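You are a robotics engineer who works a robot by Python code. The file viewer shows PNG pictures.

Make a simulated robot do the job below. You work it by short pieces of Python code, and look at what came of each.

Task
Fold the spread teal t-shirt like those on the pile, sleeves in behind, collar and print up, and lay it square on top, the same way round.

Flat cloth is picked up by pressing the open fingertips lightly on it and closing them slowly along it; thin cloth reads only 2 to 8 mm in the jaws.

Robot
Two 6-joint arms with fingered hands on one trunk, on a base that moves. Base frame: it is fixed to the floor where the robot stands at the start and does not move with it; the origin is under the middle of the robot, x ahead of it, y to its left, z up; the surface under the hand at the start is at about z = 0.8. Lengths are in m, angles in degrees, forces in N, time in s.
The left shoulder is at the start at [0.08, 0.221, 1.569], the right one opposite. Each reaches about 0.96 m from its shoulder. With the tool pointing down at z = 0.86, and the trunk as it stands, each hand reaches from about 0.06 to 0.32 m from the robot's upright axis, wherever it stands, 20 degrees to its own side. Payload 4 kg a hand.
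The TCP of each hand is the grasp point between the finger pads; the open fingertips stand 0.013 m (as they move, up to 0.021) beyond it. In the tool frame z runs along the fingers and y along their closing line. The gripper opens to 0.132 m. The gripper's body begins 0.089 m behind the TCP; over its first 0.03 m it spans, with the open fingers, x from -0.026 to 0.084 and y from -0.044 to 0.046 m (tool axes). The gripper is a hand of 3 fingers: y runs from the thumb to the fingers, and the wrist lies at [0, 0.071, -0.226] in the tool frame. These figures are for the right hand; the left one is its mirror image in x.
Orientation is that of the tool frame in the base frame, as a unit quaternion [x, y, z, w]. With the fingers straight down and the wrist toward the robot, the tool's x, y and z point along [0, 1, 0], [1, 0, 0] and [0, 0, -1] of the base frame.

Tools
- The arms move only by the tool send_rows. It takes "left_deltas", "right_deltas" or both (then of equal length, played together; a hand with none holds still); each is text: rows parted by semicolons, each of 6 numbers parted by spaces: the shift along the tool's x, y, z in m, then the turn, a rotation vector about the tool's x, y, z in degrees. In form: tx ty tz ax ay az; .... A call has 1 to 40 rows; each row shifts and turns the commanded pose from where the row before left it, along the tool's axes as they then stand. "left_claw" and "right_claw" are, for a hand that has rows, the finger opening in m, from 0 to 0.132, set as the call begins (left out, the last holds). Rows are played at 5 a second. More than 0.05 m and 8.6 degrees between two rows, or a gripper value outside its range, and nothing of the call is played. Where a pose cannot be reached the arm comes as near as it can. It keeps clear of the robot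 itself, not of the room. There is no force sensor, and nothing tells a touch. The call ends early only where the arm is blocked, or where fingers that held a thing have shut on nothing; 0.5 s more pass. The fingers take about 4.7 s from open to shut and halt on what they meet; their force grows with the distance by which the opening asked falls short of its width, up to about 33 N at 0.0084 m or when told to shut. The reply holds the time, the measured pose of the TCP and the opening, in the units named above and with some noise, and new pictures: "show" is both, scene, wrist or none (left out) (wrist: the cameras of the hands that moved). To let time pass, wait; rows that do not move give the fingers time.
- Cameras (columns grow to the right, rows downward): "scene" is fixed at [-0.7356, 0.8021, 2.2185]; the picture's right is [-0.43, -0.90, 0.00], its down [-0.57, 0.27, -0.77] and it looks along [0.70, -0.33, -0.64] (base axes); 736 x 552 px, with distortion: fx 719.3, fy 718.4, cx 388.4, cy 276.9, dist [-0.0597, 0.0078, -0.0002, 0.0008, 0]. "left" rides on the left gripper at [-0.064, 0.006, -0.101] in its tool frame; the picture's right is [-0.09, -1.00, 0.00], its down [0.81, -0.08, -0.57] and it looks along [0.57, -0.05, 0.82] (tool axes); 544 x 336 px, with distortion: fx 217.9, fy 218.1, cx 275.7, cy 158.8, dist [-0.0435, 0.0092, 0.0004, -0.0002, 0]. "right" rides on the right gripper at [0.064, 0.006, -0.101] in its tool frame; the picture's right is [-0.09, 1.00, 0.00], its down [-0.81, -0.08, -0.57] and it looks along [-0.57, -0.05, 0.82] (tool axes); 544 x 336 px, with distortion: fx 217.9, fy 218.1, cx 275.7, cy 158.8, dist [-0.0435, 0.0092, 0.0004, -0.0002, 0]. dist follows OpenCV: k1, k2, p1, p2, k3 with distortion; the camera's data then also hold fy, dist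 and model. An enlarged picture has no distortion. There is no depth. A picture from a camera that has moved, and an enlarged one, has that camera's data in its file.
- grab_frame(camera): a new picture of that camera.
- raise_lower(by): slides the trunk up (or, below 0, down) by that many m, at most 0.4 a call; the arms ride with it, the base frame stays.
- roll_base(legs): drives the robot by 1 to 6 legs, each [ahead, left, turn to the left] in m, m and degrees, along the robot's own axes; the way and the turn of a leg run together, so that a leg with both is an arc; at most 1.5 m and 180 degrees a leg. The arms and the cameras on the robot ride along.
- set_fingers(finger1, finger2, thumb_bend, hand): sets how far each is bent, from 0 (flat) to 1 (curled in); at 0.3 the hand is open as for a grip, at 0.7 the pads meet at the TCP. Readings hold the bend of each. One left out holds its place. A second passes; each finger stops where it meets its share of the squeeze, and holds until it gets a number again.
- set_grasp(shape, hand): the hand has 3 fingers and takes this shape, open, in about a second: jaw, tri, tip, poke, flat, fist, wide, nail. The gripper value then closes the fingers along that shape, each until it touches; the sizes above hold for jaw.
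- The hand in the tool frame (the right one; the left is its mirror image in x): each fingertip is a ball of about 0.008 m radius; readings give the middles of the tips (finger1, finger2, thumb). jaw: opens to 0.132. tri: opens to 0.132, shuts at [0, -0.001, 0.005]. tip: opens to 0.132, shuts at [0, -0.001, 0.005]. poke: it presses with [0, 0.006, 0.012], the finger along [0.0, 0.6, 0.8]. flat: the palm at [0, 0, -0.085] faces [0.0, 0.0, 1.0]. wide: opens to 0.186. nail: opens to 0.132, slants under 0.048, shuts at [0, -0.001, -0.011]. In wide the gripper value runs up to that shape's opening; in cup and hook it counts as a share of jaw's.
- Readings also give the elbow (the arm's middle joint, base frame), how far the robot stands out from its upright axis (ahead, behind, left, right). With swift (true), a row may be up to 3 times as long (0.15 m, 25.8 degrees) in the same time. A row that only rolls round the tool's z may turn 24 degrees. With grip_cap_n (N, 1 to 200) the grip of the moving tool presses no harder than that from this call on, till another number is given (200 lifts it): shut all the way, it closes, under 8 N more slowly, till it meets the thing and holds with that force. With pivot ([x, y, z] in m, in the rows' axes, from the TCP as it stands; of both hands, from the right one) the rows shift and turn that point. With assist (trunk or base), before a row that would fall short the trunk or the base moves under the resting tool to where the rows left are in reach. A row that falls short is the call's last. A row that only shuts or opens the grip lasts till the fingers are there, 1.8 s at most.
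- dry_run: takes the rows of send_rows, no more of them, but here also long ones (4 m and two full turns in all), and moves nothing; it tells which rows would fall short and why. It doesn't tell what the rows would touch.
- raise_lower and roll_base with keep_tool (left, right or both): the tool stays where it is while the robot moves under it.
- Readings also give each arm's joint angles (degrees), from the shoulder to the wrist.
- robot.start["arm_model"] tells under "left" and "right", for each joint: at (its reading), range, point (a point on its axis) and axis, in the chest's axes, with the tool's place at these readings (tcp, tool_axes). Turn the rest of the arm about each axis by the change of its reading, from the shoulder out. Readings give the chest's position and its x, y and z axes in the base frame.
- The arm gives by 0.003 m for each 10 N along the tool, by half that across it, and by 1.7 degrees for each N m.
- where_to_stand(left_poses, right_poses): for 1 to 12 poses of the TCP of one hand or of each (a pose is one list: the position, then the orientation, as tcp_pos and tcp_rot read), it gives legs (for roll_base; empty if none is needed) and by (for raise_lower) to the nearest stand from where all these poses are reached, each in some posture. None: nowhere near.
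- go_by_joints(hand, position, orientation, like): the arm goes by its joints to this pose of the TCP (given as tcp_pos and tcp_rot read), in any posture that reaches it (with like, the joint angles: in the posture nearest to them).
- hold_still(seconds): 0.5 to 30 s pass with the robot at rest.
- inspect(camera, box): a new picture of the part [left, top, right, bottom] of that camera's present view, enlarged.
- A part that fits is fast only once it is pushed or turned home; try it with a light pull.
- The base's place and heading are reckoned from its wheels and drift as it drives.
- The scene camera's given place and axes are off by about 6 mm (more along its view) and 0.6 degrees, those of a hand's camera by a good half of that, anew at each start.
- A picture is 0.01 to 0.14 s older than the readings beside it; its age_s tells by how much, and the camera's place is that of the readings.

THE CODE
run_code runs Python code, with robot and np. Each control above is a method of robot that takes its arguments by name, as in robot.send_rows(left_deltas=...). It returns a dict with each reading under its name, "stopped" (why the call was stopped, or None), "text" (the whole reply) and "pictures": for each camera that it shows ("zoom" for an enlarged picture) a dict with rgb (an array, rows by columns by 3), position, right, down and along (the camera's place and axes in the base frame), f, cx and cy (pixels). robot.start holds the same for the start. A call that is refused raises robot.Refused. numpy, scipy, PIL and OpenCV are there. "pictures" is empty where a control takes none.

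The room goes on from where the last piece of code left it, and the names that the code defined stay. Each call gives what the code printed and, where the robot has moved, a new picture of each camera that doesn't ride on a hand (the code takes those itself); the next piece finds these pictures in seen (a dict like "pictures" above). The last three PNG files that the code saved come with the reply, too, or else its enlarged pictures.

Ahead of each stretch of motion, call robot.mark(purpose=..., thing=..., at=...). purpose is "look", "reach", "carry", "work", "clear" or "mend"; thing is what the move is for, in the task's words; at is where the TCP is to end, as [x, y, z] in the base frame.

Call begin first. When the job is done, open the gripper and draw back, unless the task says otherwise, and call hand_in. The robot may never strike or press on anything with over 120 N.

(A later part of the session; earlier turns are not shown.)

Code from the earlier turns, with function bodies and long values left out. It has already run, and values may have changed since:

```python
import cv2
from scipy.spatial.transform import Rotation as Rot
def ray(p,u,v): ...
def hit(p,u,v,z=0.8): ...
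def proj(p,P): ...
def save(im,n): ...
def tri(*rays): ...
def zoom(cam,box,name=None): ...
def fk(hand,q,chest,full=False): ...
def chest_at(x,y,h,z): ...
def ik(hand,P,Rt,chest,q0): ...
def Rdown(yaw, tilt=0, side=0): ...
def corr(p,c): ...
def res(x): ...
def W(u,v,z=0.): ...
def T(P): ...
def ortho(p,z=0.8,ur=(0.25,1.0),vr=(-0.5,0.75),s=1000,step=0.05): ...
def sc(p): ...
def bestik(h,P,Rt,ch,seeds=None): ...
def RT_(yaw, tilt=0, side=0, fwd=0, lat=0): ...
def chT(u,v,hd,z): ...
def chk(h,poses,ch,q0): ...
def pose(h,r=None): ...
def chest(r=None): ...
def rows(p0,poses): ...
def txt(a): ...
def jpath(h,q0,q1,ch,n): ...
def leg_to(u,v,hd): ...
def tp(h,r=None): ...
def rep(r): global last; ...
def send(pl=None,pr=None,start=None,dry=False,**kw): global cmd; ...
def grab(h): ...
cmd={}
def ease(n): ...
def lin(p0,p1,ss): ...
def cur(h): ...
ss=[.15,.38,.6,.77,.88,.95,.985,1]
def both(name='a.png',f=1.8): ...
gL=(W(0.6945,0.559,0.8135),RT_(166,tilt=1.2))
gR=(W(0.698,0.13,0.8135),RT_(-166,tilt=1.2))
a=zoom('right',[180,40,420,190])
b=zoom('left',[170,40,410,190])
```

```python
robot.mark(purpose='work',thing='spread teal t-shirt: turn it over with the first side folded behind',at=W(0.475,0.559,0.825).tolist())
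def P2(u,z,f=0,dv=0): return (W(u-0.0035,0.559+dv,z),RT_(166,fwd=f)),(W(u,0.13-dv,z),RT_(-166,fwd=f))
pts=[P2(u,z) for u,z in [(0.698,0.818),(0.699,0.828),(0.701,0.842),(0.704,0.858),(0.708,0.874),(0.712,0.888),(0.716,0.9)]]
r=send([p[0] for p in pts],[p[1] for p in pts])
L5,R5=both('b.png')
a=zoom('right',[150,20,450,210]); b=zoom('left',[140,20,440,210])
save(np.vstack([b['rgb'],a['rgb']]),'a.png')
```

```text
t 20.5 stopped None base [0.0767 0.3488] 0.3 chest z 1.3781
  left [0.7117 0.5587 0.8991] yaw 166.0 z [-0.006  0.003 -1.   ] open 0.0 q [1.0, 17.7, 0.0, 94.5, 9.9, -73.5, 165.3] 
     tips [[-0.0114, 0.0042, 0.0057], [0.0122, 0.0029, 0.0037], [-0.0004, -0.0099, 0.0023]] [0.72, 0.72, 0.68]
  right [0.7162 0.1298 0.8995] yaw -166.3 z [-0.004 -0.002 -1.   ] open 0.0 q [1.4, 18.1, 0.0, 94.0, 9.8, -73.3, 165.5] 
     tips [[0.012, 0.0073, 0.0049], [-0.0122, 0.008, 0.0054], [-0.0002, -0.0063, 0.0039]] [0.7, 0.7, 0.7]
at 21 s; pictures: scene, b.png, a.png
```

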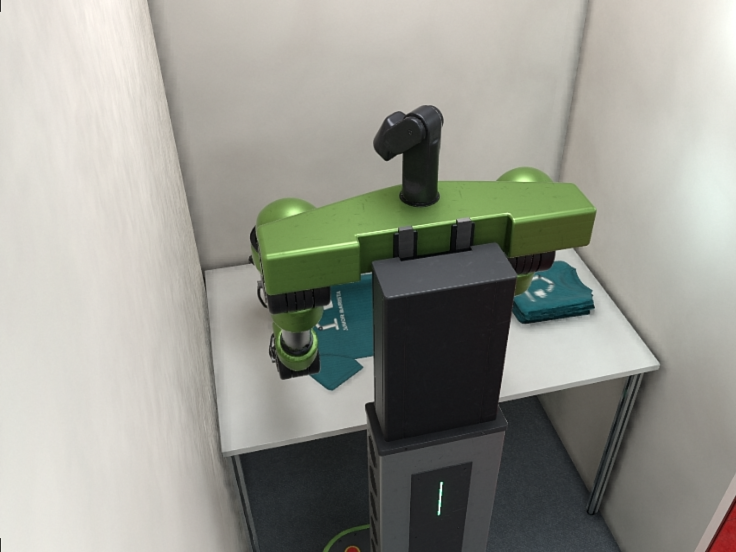

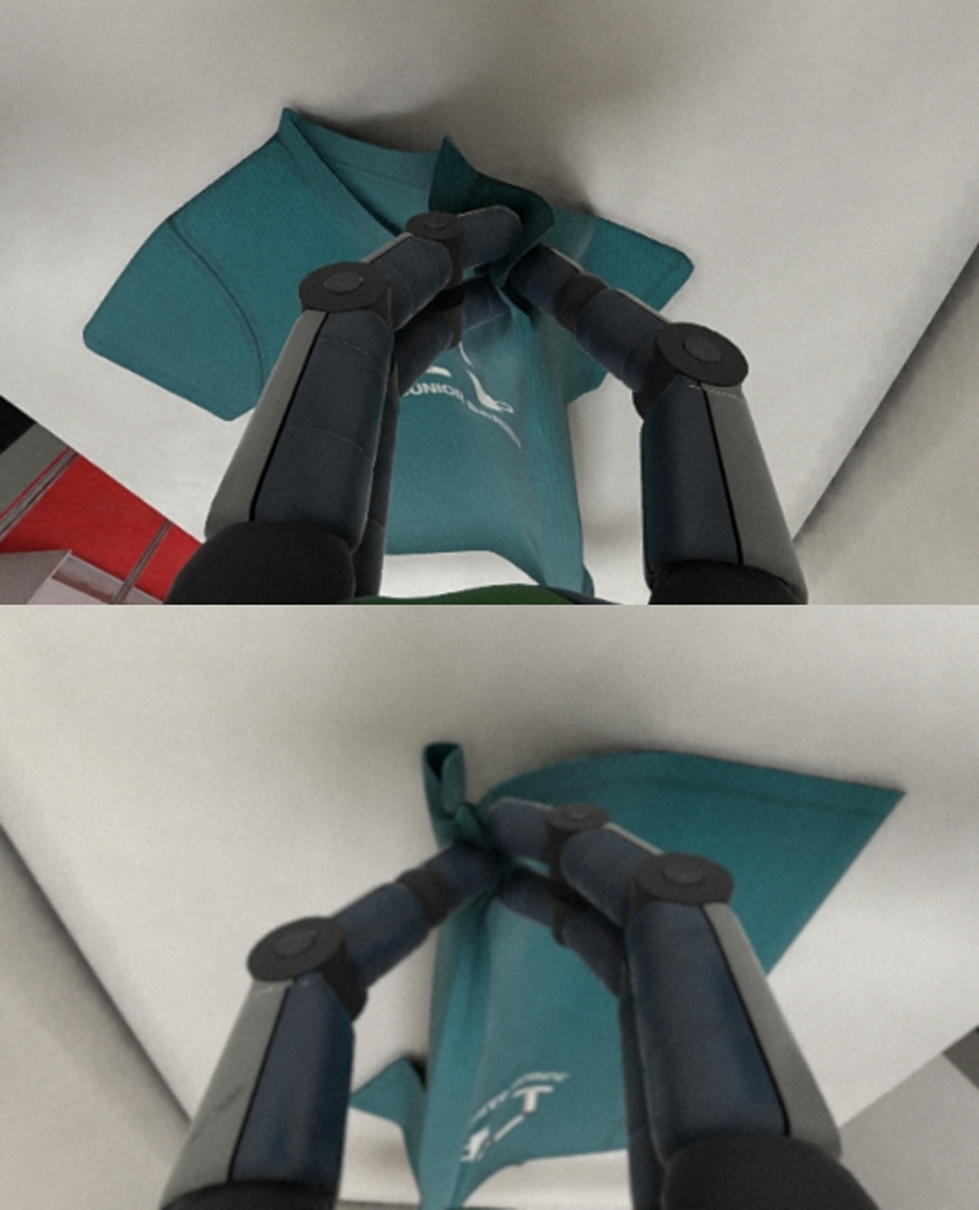

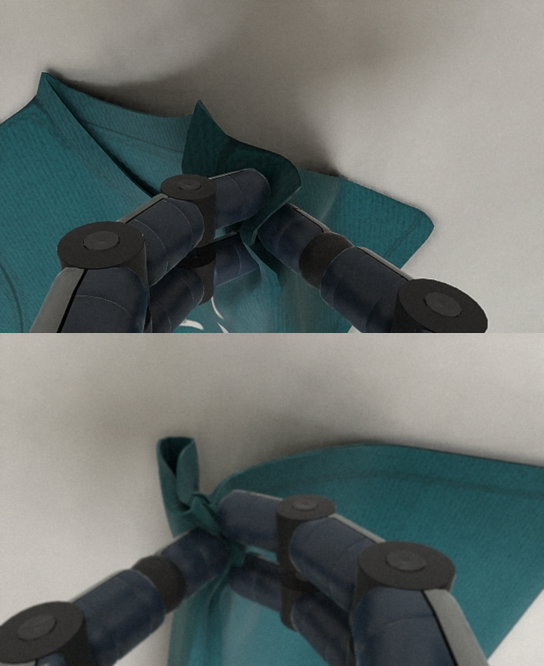

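```python
from scipy.interpolate import PchipInterpolator, CubicSpline
def spl(way,n,e=0.6):
    way=np.array(way,float); d=np.r_[0,np.cumsum(np.linalg.norm(np.diff(way[:,:2],axis=0),axis=1)+1e-6)]
    s=np.linspace(0,1,n+1)[1:]; s=(1-e)*s+e*s*s*(3-2*s)
    return PchipInterpolator(d,way)(s*d[-1])
pts=[P2(u,z,dv=dv) for u,z,dv in spl([(0.716,0.9,0),(0.745,0.99,0.001),(0.80,1.11,0.002),(0.855,1.185,0.002)],16)]
d=send([p[0] for p in pts],[p[1] for p in pts],dry=True)
if 'every row' in d['text']:
    r=send([p[0] for p in pts],[p[1] for p in pts])
    L6,R6=both('b.png'); zz=zoom('scene',[200,150,420,400],'a.png')
```

```text
left rows 16 max 0.0261 0.0
right rows 16 max 0.0261 0.0
every row is in reach
left fingertips at the last pose, as now bent (base frame): [[0.944, 0.4, 1.179], [0.935, 0.378, 1.18], [0.952, 0.384, 1.181]]
right fingertips at the last pose, as now bent (base frame): [[0.857, -0.051, 1.179], [0.855, -0.027, 1.179], [0.87, -0.038, 1.18]]
t 24.5 stopped None base [0.0768 0.3488] 0.3 chest z 1.378
  left [0.8512 0.56   1.1837] yaw 166.0 z [-0.006  0.003 -1.   ] open 0.0 q [0.8, 58.1, 0.0, 73.9, 9.5, -93.0, 168.8] 
     tips [[-0.0114, 0.0042, 0.0057], [0.0122, 0.0029, 0.0037], [-0.0004, -0.0099, 0.0023]] [0.72, 0.72, 0.68]
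  right [0.855  0.1268 1.1841] yaw -166.3 z [-0.003  0.007 -1.   ] open 0.0 q [1.6, 58.4, 0.0, 73.3, 9.9, -92.6, 169.0] 
     tips [[0.012, 0.0073, 0.0049], [-0.0122, 0.008, 0.0054], [-0.0002, -0.0063, 0.0039]] [0.7, 0.7, 0.7]
at 26 s; pictures: scene, b.png, a.png
```

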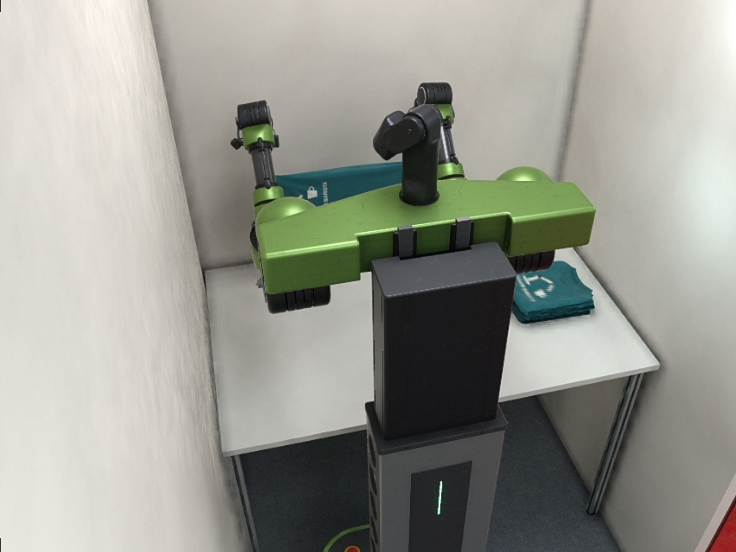

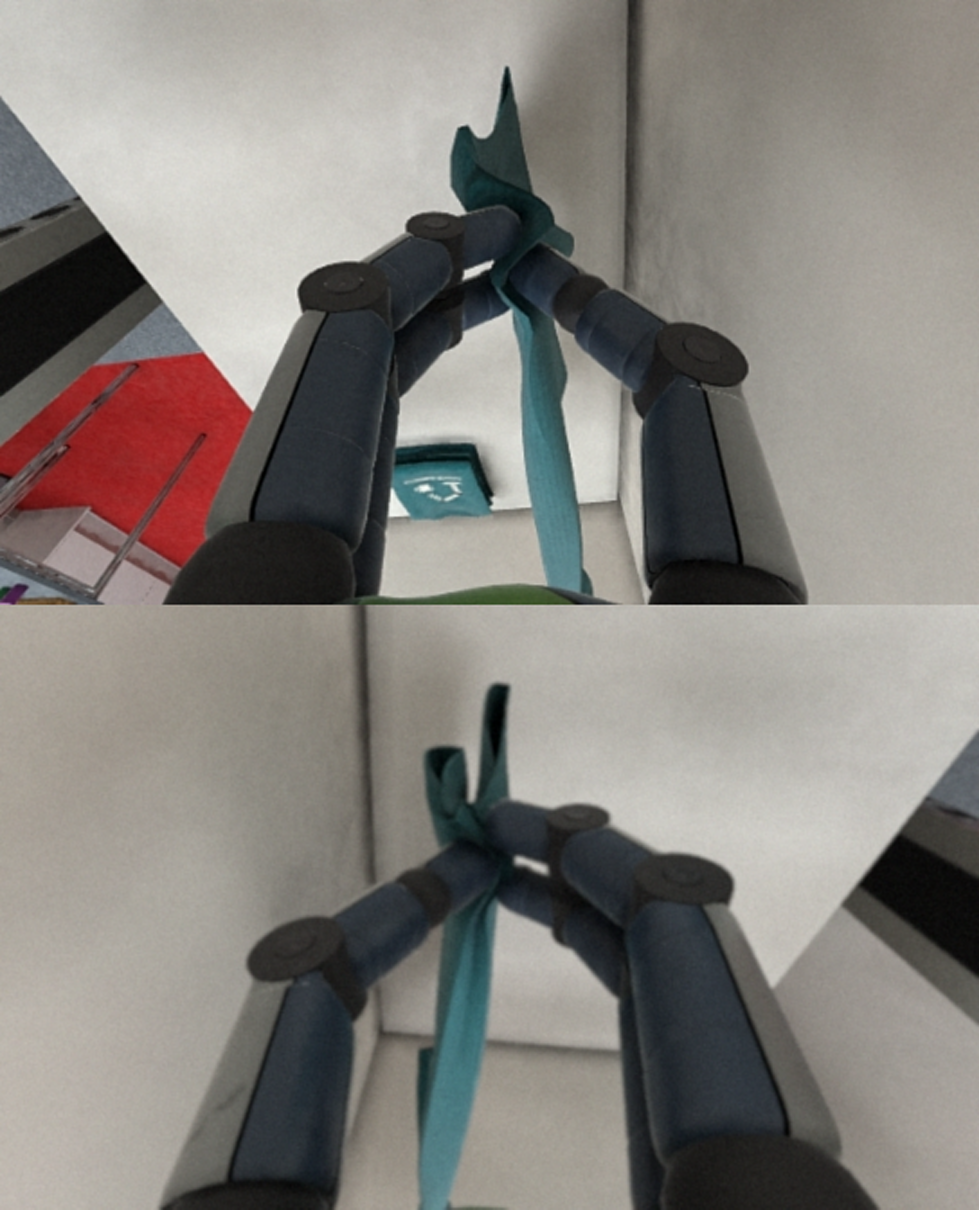

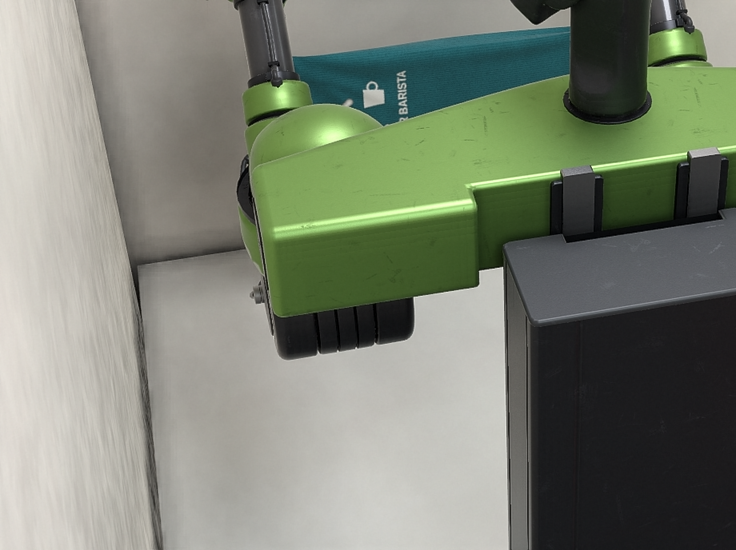

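```python
P,Rm=pose('left')
def toolpt(p,u,v,x,h='left'):
    P,Rm=pose(h); o,d=ray(p,u,v); o=Rm.T@(o-P); d=Rm.T@d
    return o+d*(x-o[0])/d[0]
for n,u,v,x in [('thumb PIP',700,348,-.012),('thumb DIP',580,288,-.009),('thumb tip',528,272,0),('f PIP',343,285,-.024),('f DIP',432,225,-.021),('f tip',497,230,-.012)]:
    print(n,toolpt(L6,u/1.8,v/1.8,x))
way=[(0.855,1.185,0),(0.812,1.168,0),(0.748,1.112,3),(0.66,1.024,7),(0.572,0.934,13),(0.512,0.868,18),(0.478,0.833,20),(0.462,0.825,20)]
pts=[P2(u,z,f,dv=0.002) for u,z,f in spl(way,28)]
d=send([p[0] for p in pts],[p[1] for p in pts],dry=True)
```

```text
thumb PIP [-0.012  -0.0419 -0.042 ]
thumb DIP [-0.009  -0.02   -0.0181]
thumb tip [ 0.     -0.0085  0.0019]
f PIP [-0.024   0.0322 -0.0449]
f DIP [-0.021   0.0203 -0.0121]
f tip [-0.012   0.0026  0.0058]
left rows 28 max 0.0249 1.28
right rows 28 max 0.0249 1.28
every row is in reach
left fingertips at the last pose, as now bent (base frame): [[0.56, 0.475, 0.819], [0.551, 0.453, 0.819], [0.566, 0.458, 0.825]]
right fingertips at the last pose, as now bent (base frame): [[0.474, 0.026, 0.818], [0.472, 0.05, 0.816], [0.485, 0.039, 0.823]]
at 26 s; pictures: scene
```

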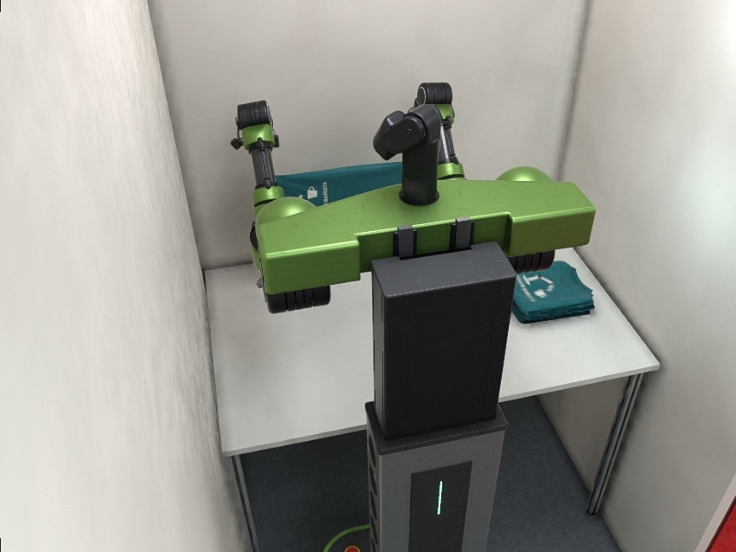

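```python
way=[(0.855,1.185,0),(0.812,1.168,0),(0.748,1.112,4),(0.66,1.024,10),(0.572,0.934,18),(0.512,0.868,25),(0.478,0.833,28),(0.462,0.825,28)]
pts=[P2(u,z,f,dv=0.002) for u,z,f in spl(way,28)]
d=send([p[0] for p in pts],[p[1] for p in pts],dry=True)
if 'every row' in d['text']:
    r=send([p[0] for p in pts],[p[1] for p in pts])
    L7,R7=both('b.png')
    save(np.hstack([ortho(L7,0.808,(0.38,0.92),(0.0,0.7),1000),ortho(R7,0.808,(0.38,0.92),(0.0,0.7),1000)]),'a.png')
```

```text
left rows 28 max 0.0249 1.76
right rows 28 max 0.0249 1.76
every row is in reach
left fingertips at the last pose, as now bent (base frame): [[0.561, 0.475, 0.819], [0.552, 0.453, 0.818], [0.566, 0.458, 0.826]]
right fingertips at the last pose, as now bent (base frame): [[0.475, 0.026, 0.818], [0.473, 0.049, 0.815], [0.485, 0.039, 0.824]]
t 33.0 stopped None base [0.0768 0.3488] 0.3 chest z 1.3781
  left [0.4584 0.5602 0.8245] yaw 164.3 z [ 0.471 -0.002 -0.882] open 0.0 q [5.2, -38.6, 0.0, 123.2, 39.1, -22.4, 130.2] 
     tips [[-0.0114, 0.0042, 0.0057], [0.0122, 0.0029, 0.0037], [-0.0004, -0.0099, 0.0023]] [0.72, 0.72, 0.68]
  right [0.4617 0.1288 0.8246] yaw -164.8 z [ 0.467  0.    -0.885] open 0.0 q [5.0, -38.3, 0.0, 123.2, 36.4, -22.3, 133.4] 
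     tips [[0.0119, 0.0067, 0.0036], [-0.0122, 0.008, 0.0054], [-0.0002, -0.0063, 0.0039]] [0.71, 0.7, 0.7]
at 33 s; pictures: scene, b.png, a.png
```

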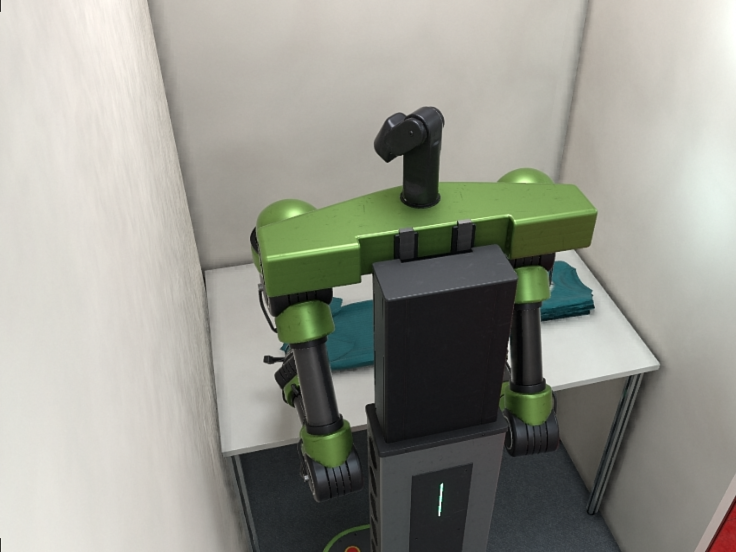

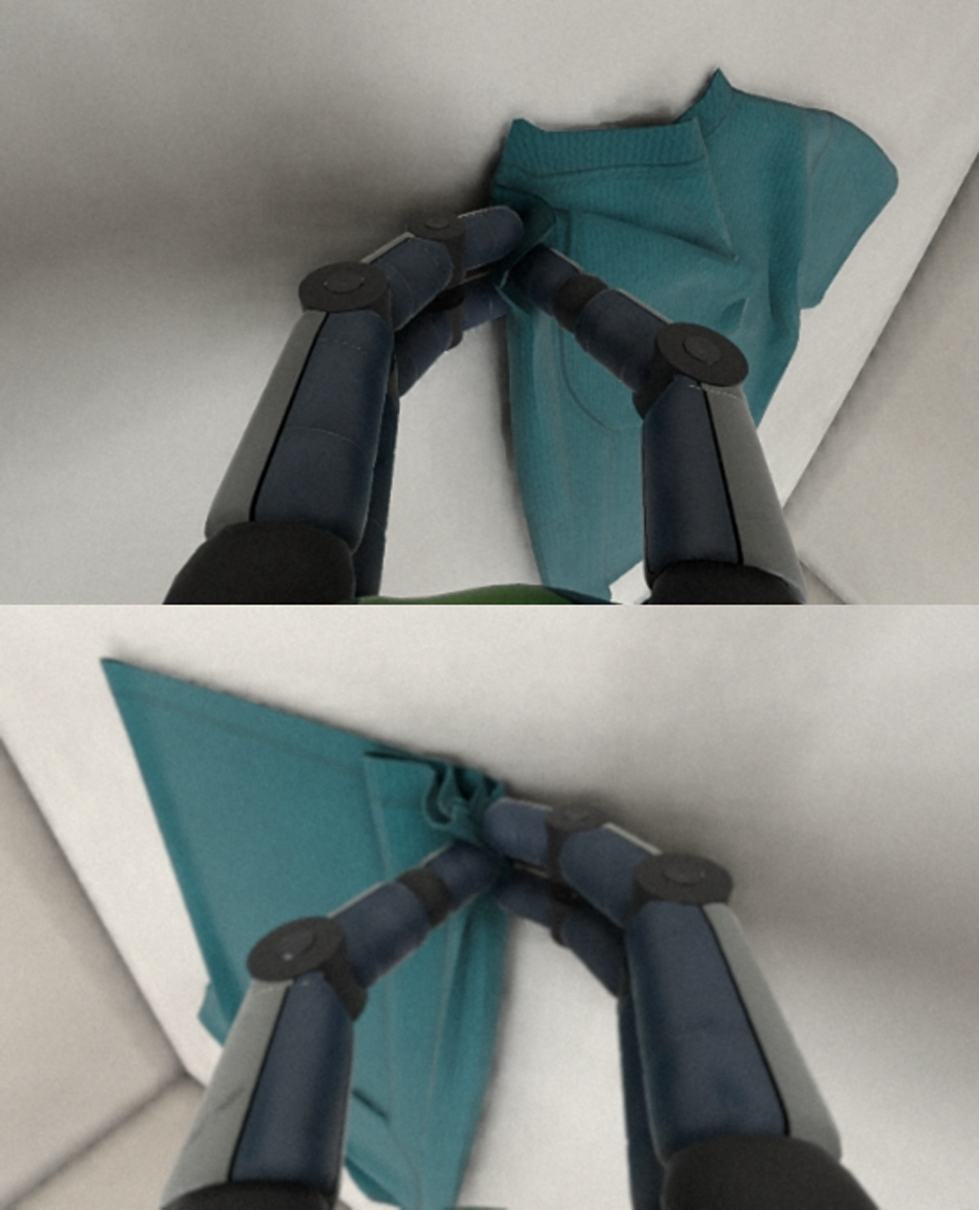

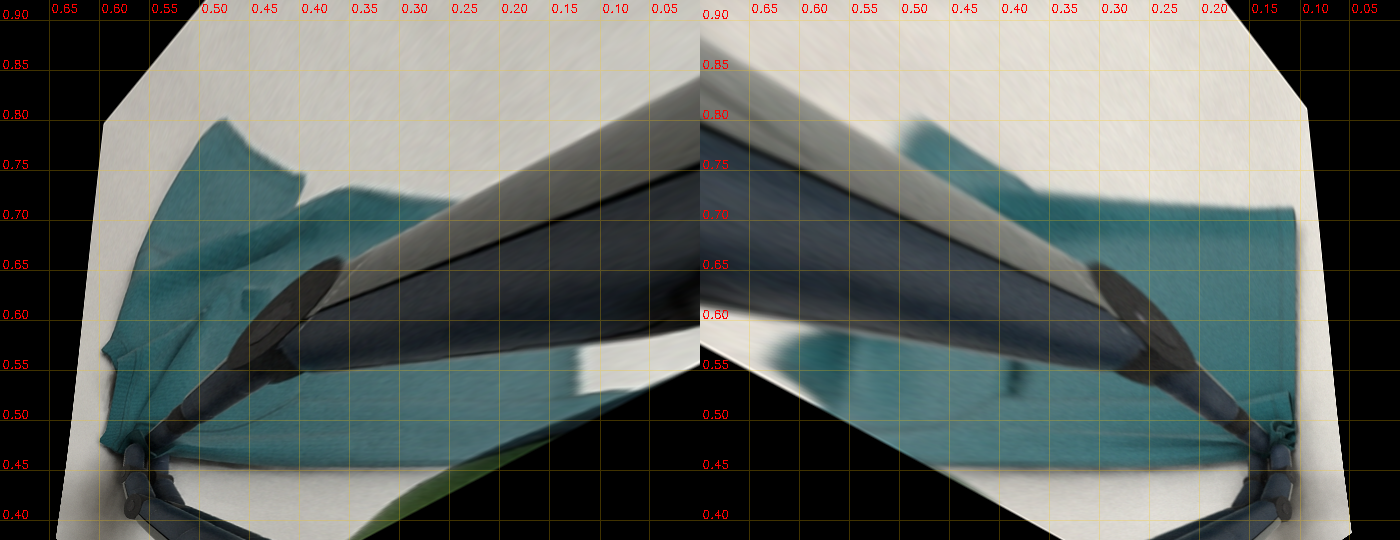

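```python
a=zoom('left',[250,20,520,210]); b=zoom('right',[150,50,330,180])
save(cv2.resize(a['rgb'],None,fx=2,fy=2,interpolation=cv2.INTER_CUBIC),'a.png'); save(cv2.resize(b['rgb'],None,fx=1.5,fy=1.5,interpolation=cv2.INTER_CUBIC),'b.png')
zz=zoom('scene',[270,280,390,390],'c.png')
```

```text
at 33 s; pictures: a.png, b.png, c.png
```

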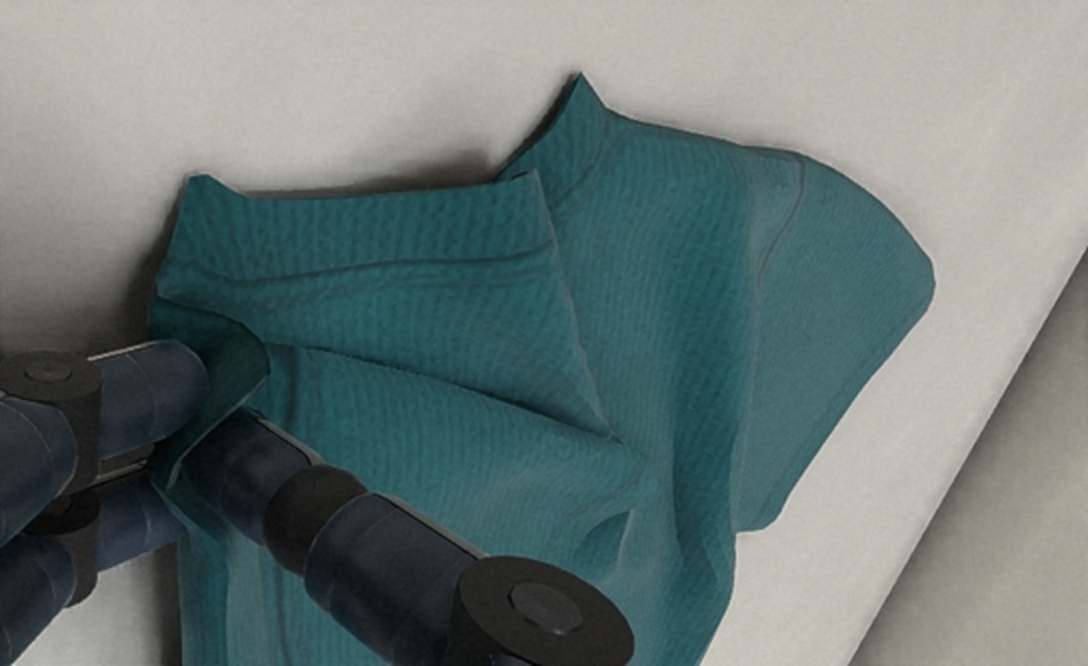

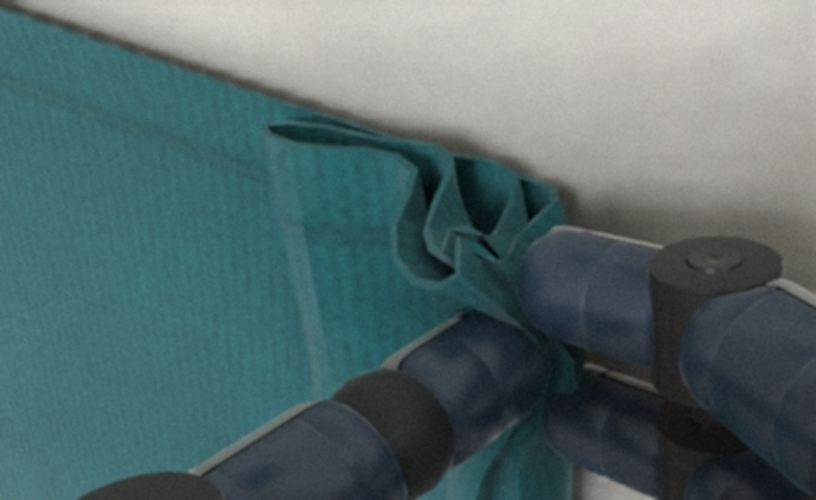

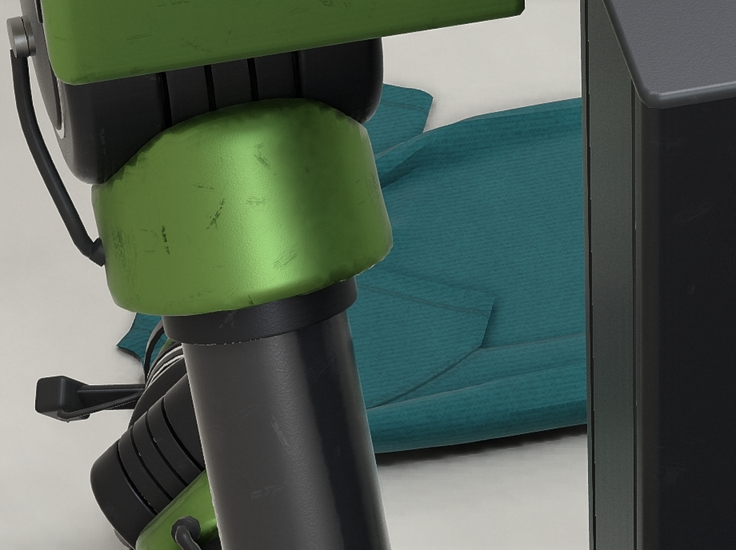

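```python
robot.mark(purpose='clear',thing='spread teal t-shirt',at=W(0.445,0.56,0.865).tolist())
pts=[P2(u,z,f,dv=0.002) for u,z,f in [(0.462,0.825,28),(0.462,0.826,28),(0.461,0.827,28),(0.46,0.828,28),(0.458,0.831,28),(0.455,0.837,28),(0.451,0.846,27),(0.448,0.857,26),(0.447,0.87,24)]]
r=send([p[0] for p in pts],[p[1] for p in pts],left_claw=0.036,right_claw=0.036)
L8,R8=both('b.png')
```

```text
t 36.1 stopped None base [0.0768 0.3488] 0.3 chest z 1.3781
  left [0.443  0.5602 0.869 ] yaw 164.6 z [ 0.411 -0.001 -0.912] open 0.0361 q [5.3, -40.5, 0.0, 133.2, 26.4, -32.6, 143.9] 
     tips [[-0.0121, 0.0254, 0.005], [0.0121, 0.0262, 0.0062], [0.0001, -0.0269, 0.004]] [0.59, 0.59, 0.59]
  right [0.4474 0.1284 0.8695] yaw -164.9 z [ 0.411 -0.    -0.912] open 0.0367 q [5.4, -40.0, 0.0, 133.1, 25.4, -32.8, 145.2] 
     tips [[0.0126, 0.0258, 0.006], [-0.0125, 0.0257, 0.0059], [0.0005, -0.0276, 0.0034]] [0.59, 0.59, 0.59]
at 36 s; pictures: scene, b.png
```

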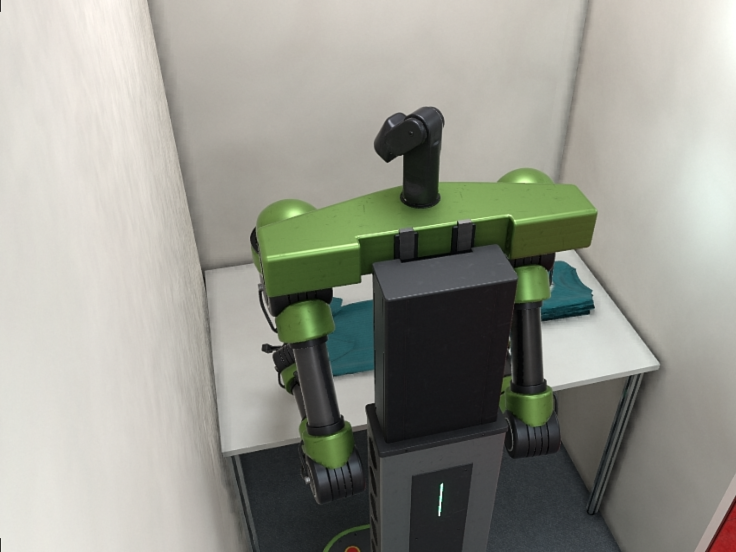

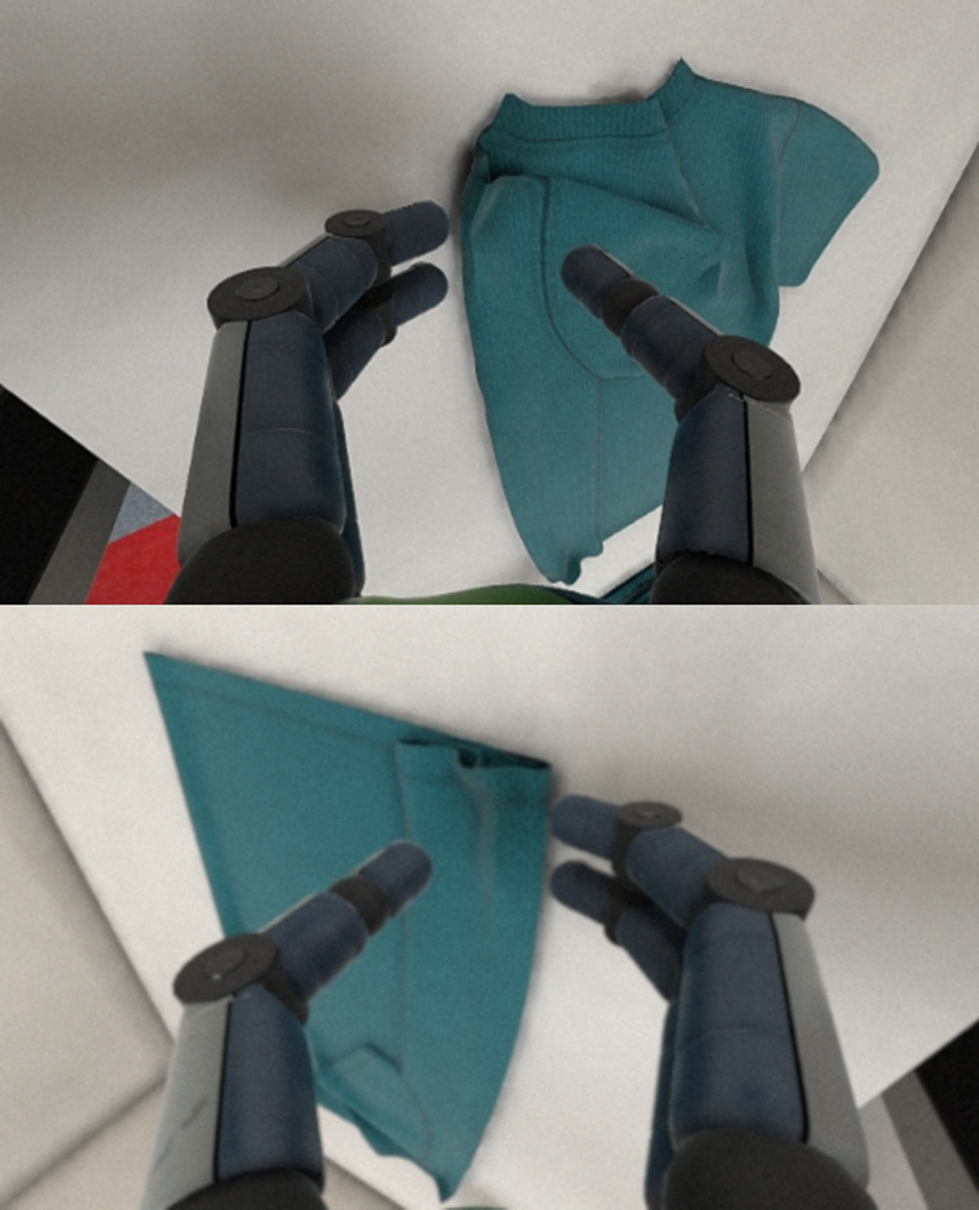

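```python
robot.mark(purpose='reach',thing='second sleeve and hem corner of the t-shirt',at=W(0.775,0.48,0.815).tolist())
def HP(u,v,z,yaw,f=0,lat=0,tilt=0): return (W(u,v,z),RT_(yaw,tilt=tilt,fwd=f,lat=lat))
def path(way,n,e=0.6):
    way=np.array(way,float); d=np.r_[0,np.cumsum(np.linalg.norm(np.diff(way[:,:3],axis=0),axis=1)+1e-6)]
    s=np.linspace(0,1,n+1)[1:]; s=(1-e)*s+e*s*s*(3-2*s)
    return [HP(*w) for w in PchipInterpolator(d,way)(s*d[-1])]
pl=path([(0.4435,0.561,0.87,166,24),(0.49,0.555,0.92,166,16),(0.58,0.54,0.97,164,5),(0.69,0.52,0.98,162,0)],12)
pr=path([(0.447,0.128,0.87,-166,24),(0.49,0.128,0.92,-166,16),(0.56,0.128,0.97,-166,5),(0.63,0.128,0.98,-166,0)],12)
d=send(pl,pr,dry=True)
if 'every row' in d['text']:
    r=send(pl,pr)
    L9,R9=both('b.png')
    save(np.hstack([ortho(L9,0.808,(0.38,0.86),(0.05,0.65),1300),ortho(R9,0.808,(0.38,0.86),(0.05,0.65),1300)]),'a.png')
```

```text
left rows 12 max 0.0316 3.56
right rows 12 max 0.0252 3.35
every row is in reach
left fingertips at the last pose, as now bent (base frame): [[0.759, 0.401, 0.974], [0.748, 0.38, 0.973], [0.8, 0.365, 0.975]]
right fingertips at the last pose, as now bent (base frame): [[0.618, -0.008, 0.974], [0.617, 0.016, 0.973], [0.67, 0.007, 0.975]]
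t 39.7 stopped None base [0.0768 0.3488] 0.3 chest z 1.3781
  left [0.6901 0.5195 0.9789] yaw 162.2 z [ 0.002  0.004 -1.   ] open 0.0361 q [-3.3, 19.4, 0.0, 106.3, 9.2, -86.5, 167.9] 
     tips [[-0.0121, 0.0254, 0.005], [0.0121, 0.0262, 0.0062], [0.0001, -0.0269, 0.004]] [0.59, 0.59, 0.59]
  right [0.6316 0.1279 0.9791] yaw -166.3 z [-0.002  0.004 -1.   ] open 0.0367 q [2.1, 11.4, 0.0, 118.1, 10.2, -90.5, 168.1] 
     tips [[0.0126, 0.0258, 0.006], [-0.0125, 0.0257, 0.0059], [0.0005, -0.0276, 0.0034]] [0.59, 0.59, 0.59]
at 40 s; pictures: scene, b.png, a.png
```

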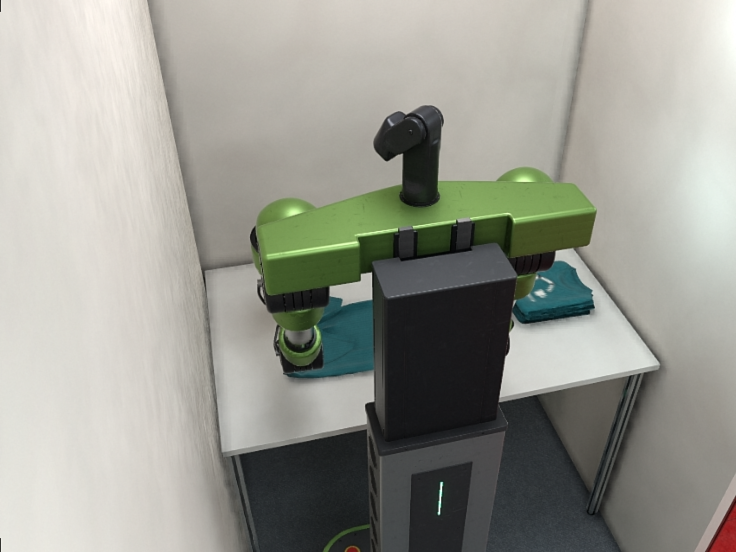

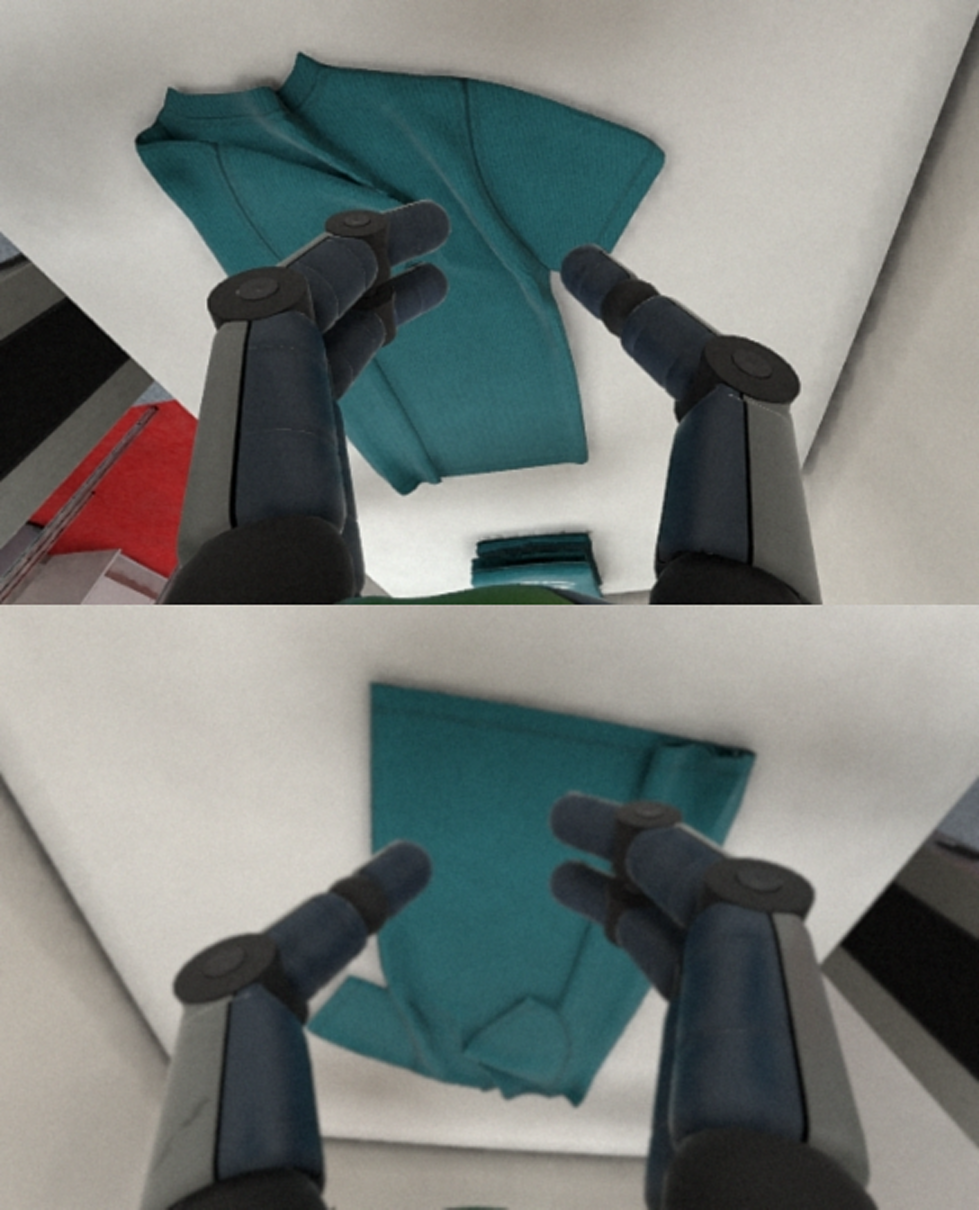

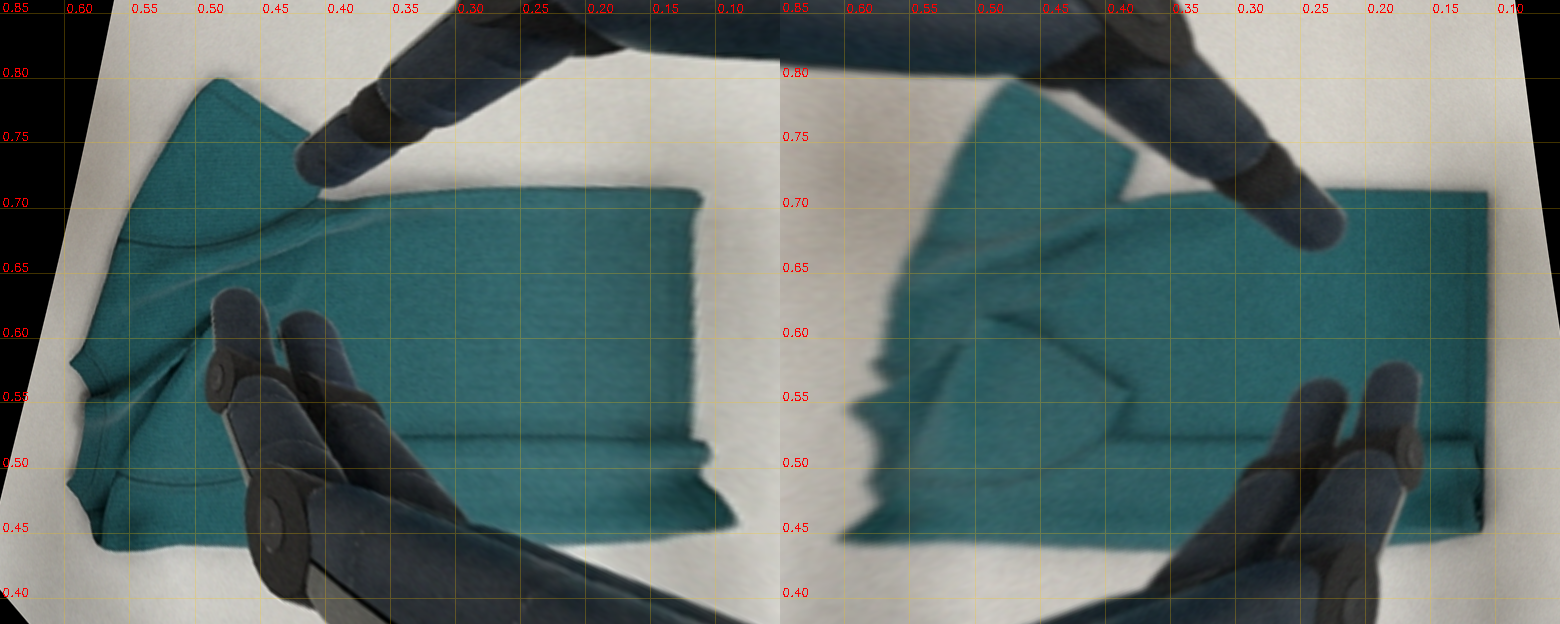

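```python
pl=path([(0.69,0.52,0.98,162,0,0,0),(0.745,0.491,0.91,155,0,0,0.8),(0.763,0.479,0.85,152,0,0,1.4),(0.765,0.478,0.8135,152,0,0,1.4)],11,e=0.9)
pr=path([(0.63,0.128,0.98,-166,0,0,0),(0.673,0.133,0.91,-166,0,0,0.8),(0.6845,0.135,0.85,-166,0,0,1.4),(0.6855,0.135,0.8135,-166,0,0,1.4)],11,e=0.9)
d=send(pl,pr,dry=True)
if 'every row' in d['text']:
    r=send(pl,pr,left_claw=0.030,right_claw=0.028)
    L10,R10=both('b.png')
```

```text
left rows 11 max 0.0253 1.68
right rows 11 max 0.0233 0.27
every row is in reach
left fingertips at the last pose, as now bent (base frame): [[0.829, 0.349, 0.809], [0.814, 0.33, 0.808], [0.863, 0.306, 0.808]]
right fingertips at the last pose, as now bent (base frame): [[0.674, -0.011, 0.808], [0.672, 0.013, 0.807], [0.726, 0.003, 0.808]]
t 42.5 stopped None base [0.0767 0.3488] 0.3 chest z 1.3783
  left [0.7656 0.4772 0.816 ] yaw 151.9 z [-0.017  0.01  -1.   ] open 0.0302 q [-6.1, 27.2, 0.0, 66.1, 16.3, -57.5, 153.5] 
     tips [[-0.0115, 0.0234, 0.0055], [0.0123, 0.0232, 0.0052], [0.0002, -0.0229, 0.004]] [0.61, 0.61, 0.61]
  right [0.687  0.1352 0.8156] yaw -166.1 z [-0.018 -0.003 -1.   ] open 0.0286 q [0.8, 12.2, 0.0, 88.0, 10.3, -62.5, 163.9] 
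     tips [[0.0117, 0.0224, 0.0045], [-0.0116, 0.022, 0.0053], [0.0, -0.0227, 0.0035]] [0.62, 0.62, 0.61]
at 43 s; pictures: scene, b.png
```

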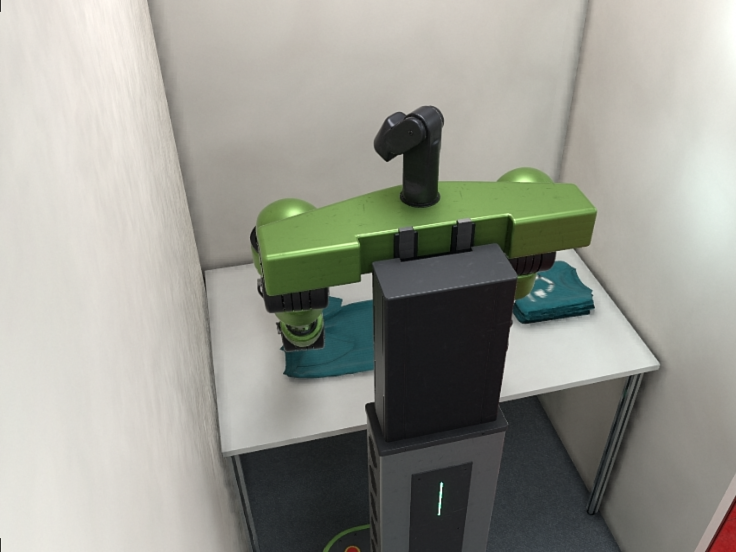

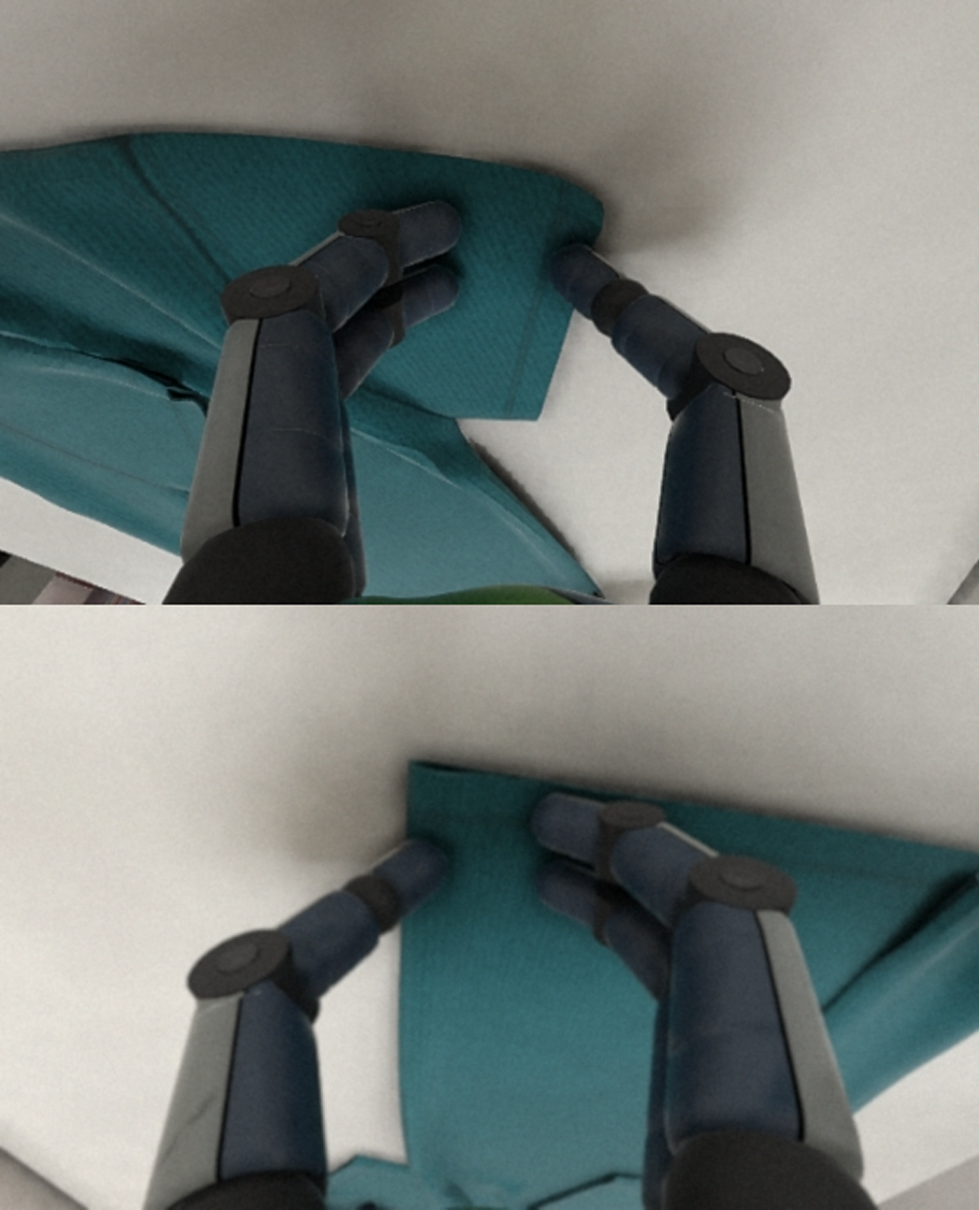

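```python
r=send([cur('left')]*7,[cur('right')]*7,left_claw=0.0,right_claw=0.0)
robot.mark(purpose='work',thing='fold the second side and sleeve in',at=W(0.515,0.478,0.83).tolist())
pl=path([(0.765,0.478,0.8135,152,0,0,1.4),(0.767,0.478,0.825,152,0,0,0.5),(0.772,0.477,0.84,152,0,0,0)],4)
pr=path([(0.6855,0.135,0.8135,-166,0,0,1.4),(0.6855,0.135,0.822,-166,0,0,0.5),(0.684,0.135,0.83,-166,0,0,0)],4)
r=send(pl,pr)
L11,R11=both('b.png')
save(np.hstack([ortho(L11,0.808,(0.38,0.86),(0.05,0.65),1300),ortho(R11,0.808,(0.38,0.86),(0.05,0.65),1300)]),'a.png')
```

```text
t 45.9 stopped None base [0.0768 0.3488] 0.3 chest z 1.3781
  left [0.7659 0.4774 0.8161] yaw 152.0 z [-0.017  0.01  -1.   ] open 0.0 q [-6.2, 27.3, 0.0, 66.1, 16.1, -57.6, 153.6] 
     tips [[-0.0129, 0.0035, 0.0054], [0.0119, 0.004, 0.0051], [0.0004, -0.0073, 0.0037]] [0.72, 0.71, 0.7]
  right [0.6873 0.1354 0.8154] yaw -166.1 z [-0.02  -0.002 -1.   ] open 0.0 q [0.8, 12.3, 0.0, 88.0, 10.3, -62.6, 164.0] 
     tips [[0.0123, 0.0043, 0.0052], [-0.0117, 0.0042, 0.0043], [-0.0001, -0.0073, 0.0028]] [0.72, 0.72, 0.72]
t 47.9 stopped None base [0.0768 0.3488] 0.3 chest z 1.3781
  left [0.7721 0.476  0.8388] yaw 151.9 z [-0.     0.007 -1.   ] open 0.0 q [-6.2, 27.4, 0.0, 69.6, 15.9, -60.1, 154.4] 
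     tips [[-0.0129, 0.0035, 0.0054], [0.0119, 0.004, 0.0051], [0.0002, -0.0058, 0.0045]] [0.72, 0.72, 0.7]
  right [0.6845 0.1358 0.8291] yaw -166.1 z [-0.007  0.004 -1.   ] open 0.0 q [0.9, 11.3, 0.0, 91.5, 10.5, -64.3, 164.3] 
     tips [[0.0123, 0.0043, 0.0052], [-0.0117, 0.0042, 0.0043], [-0.0001, -0.0073, 0.0028]] [0.72, 0.72, 0.72]
at 48 s; pictures: scene, b.png, a.png
```

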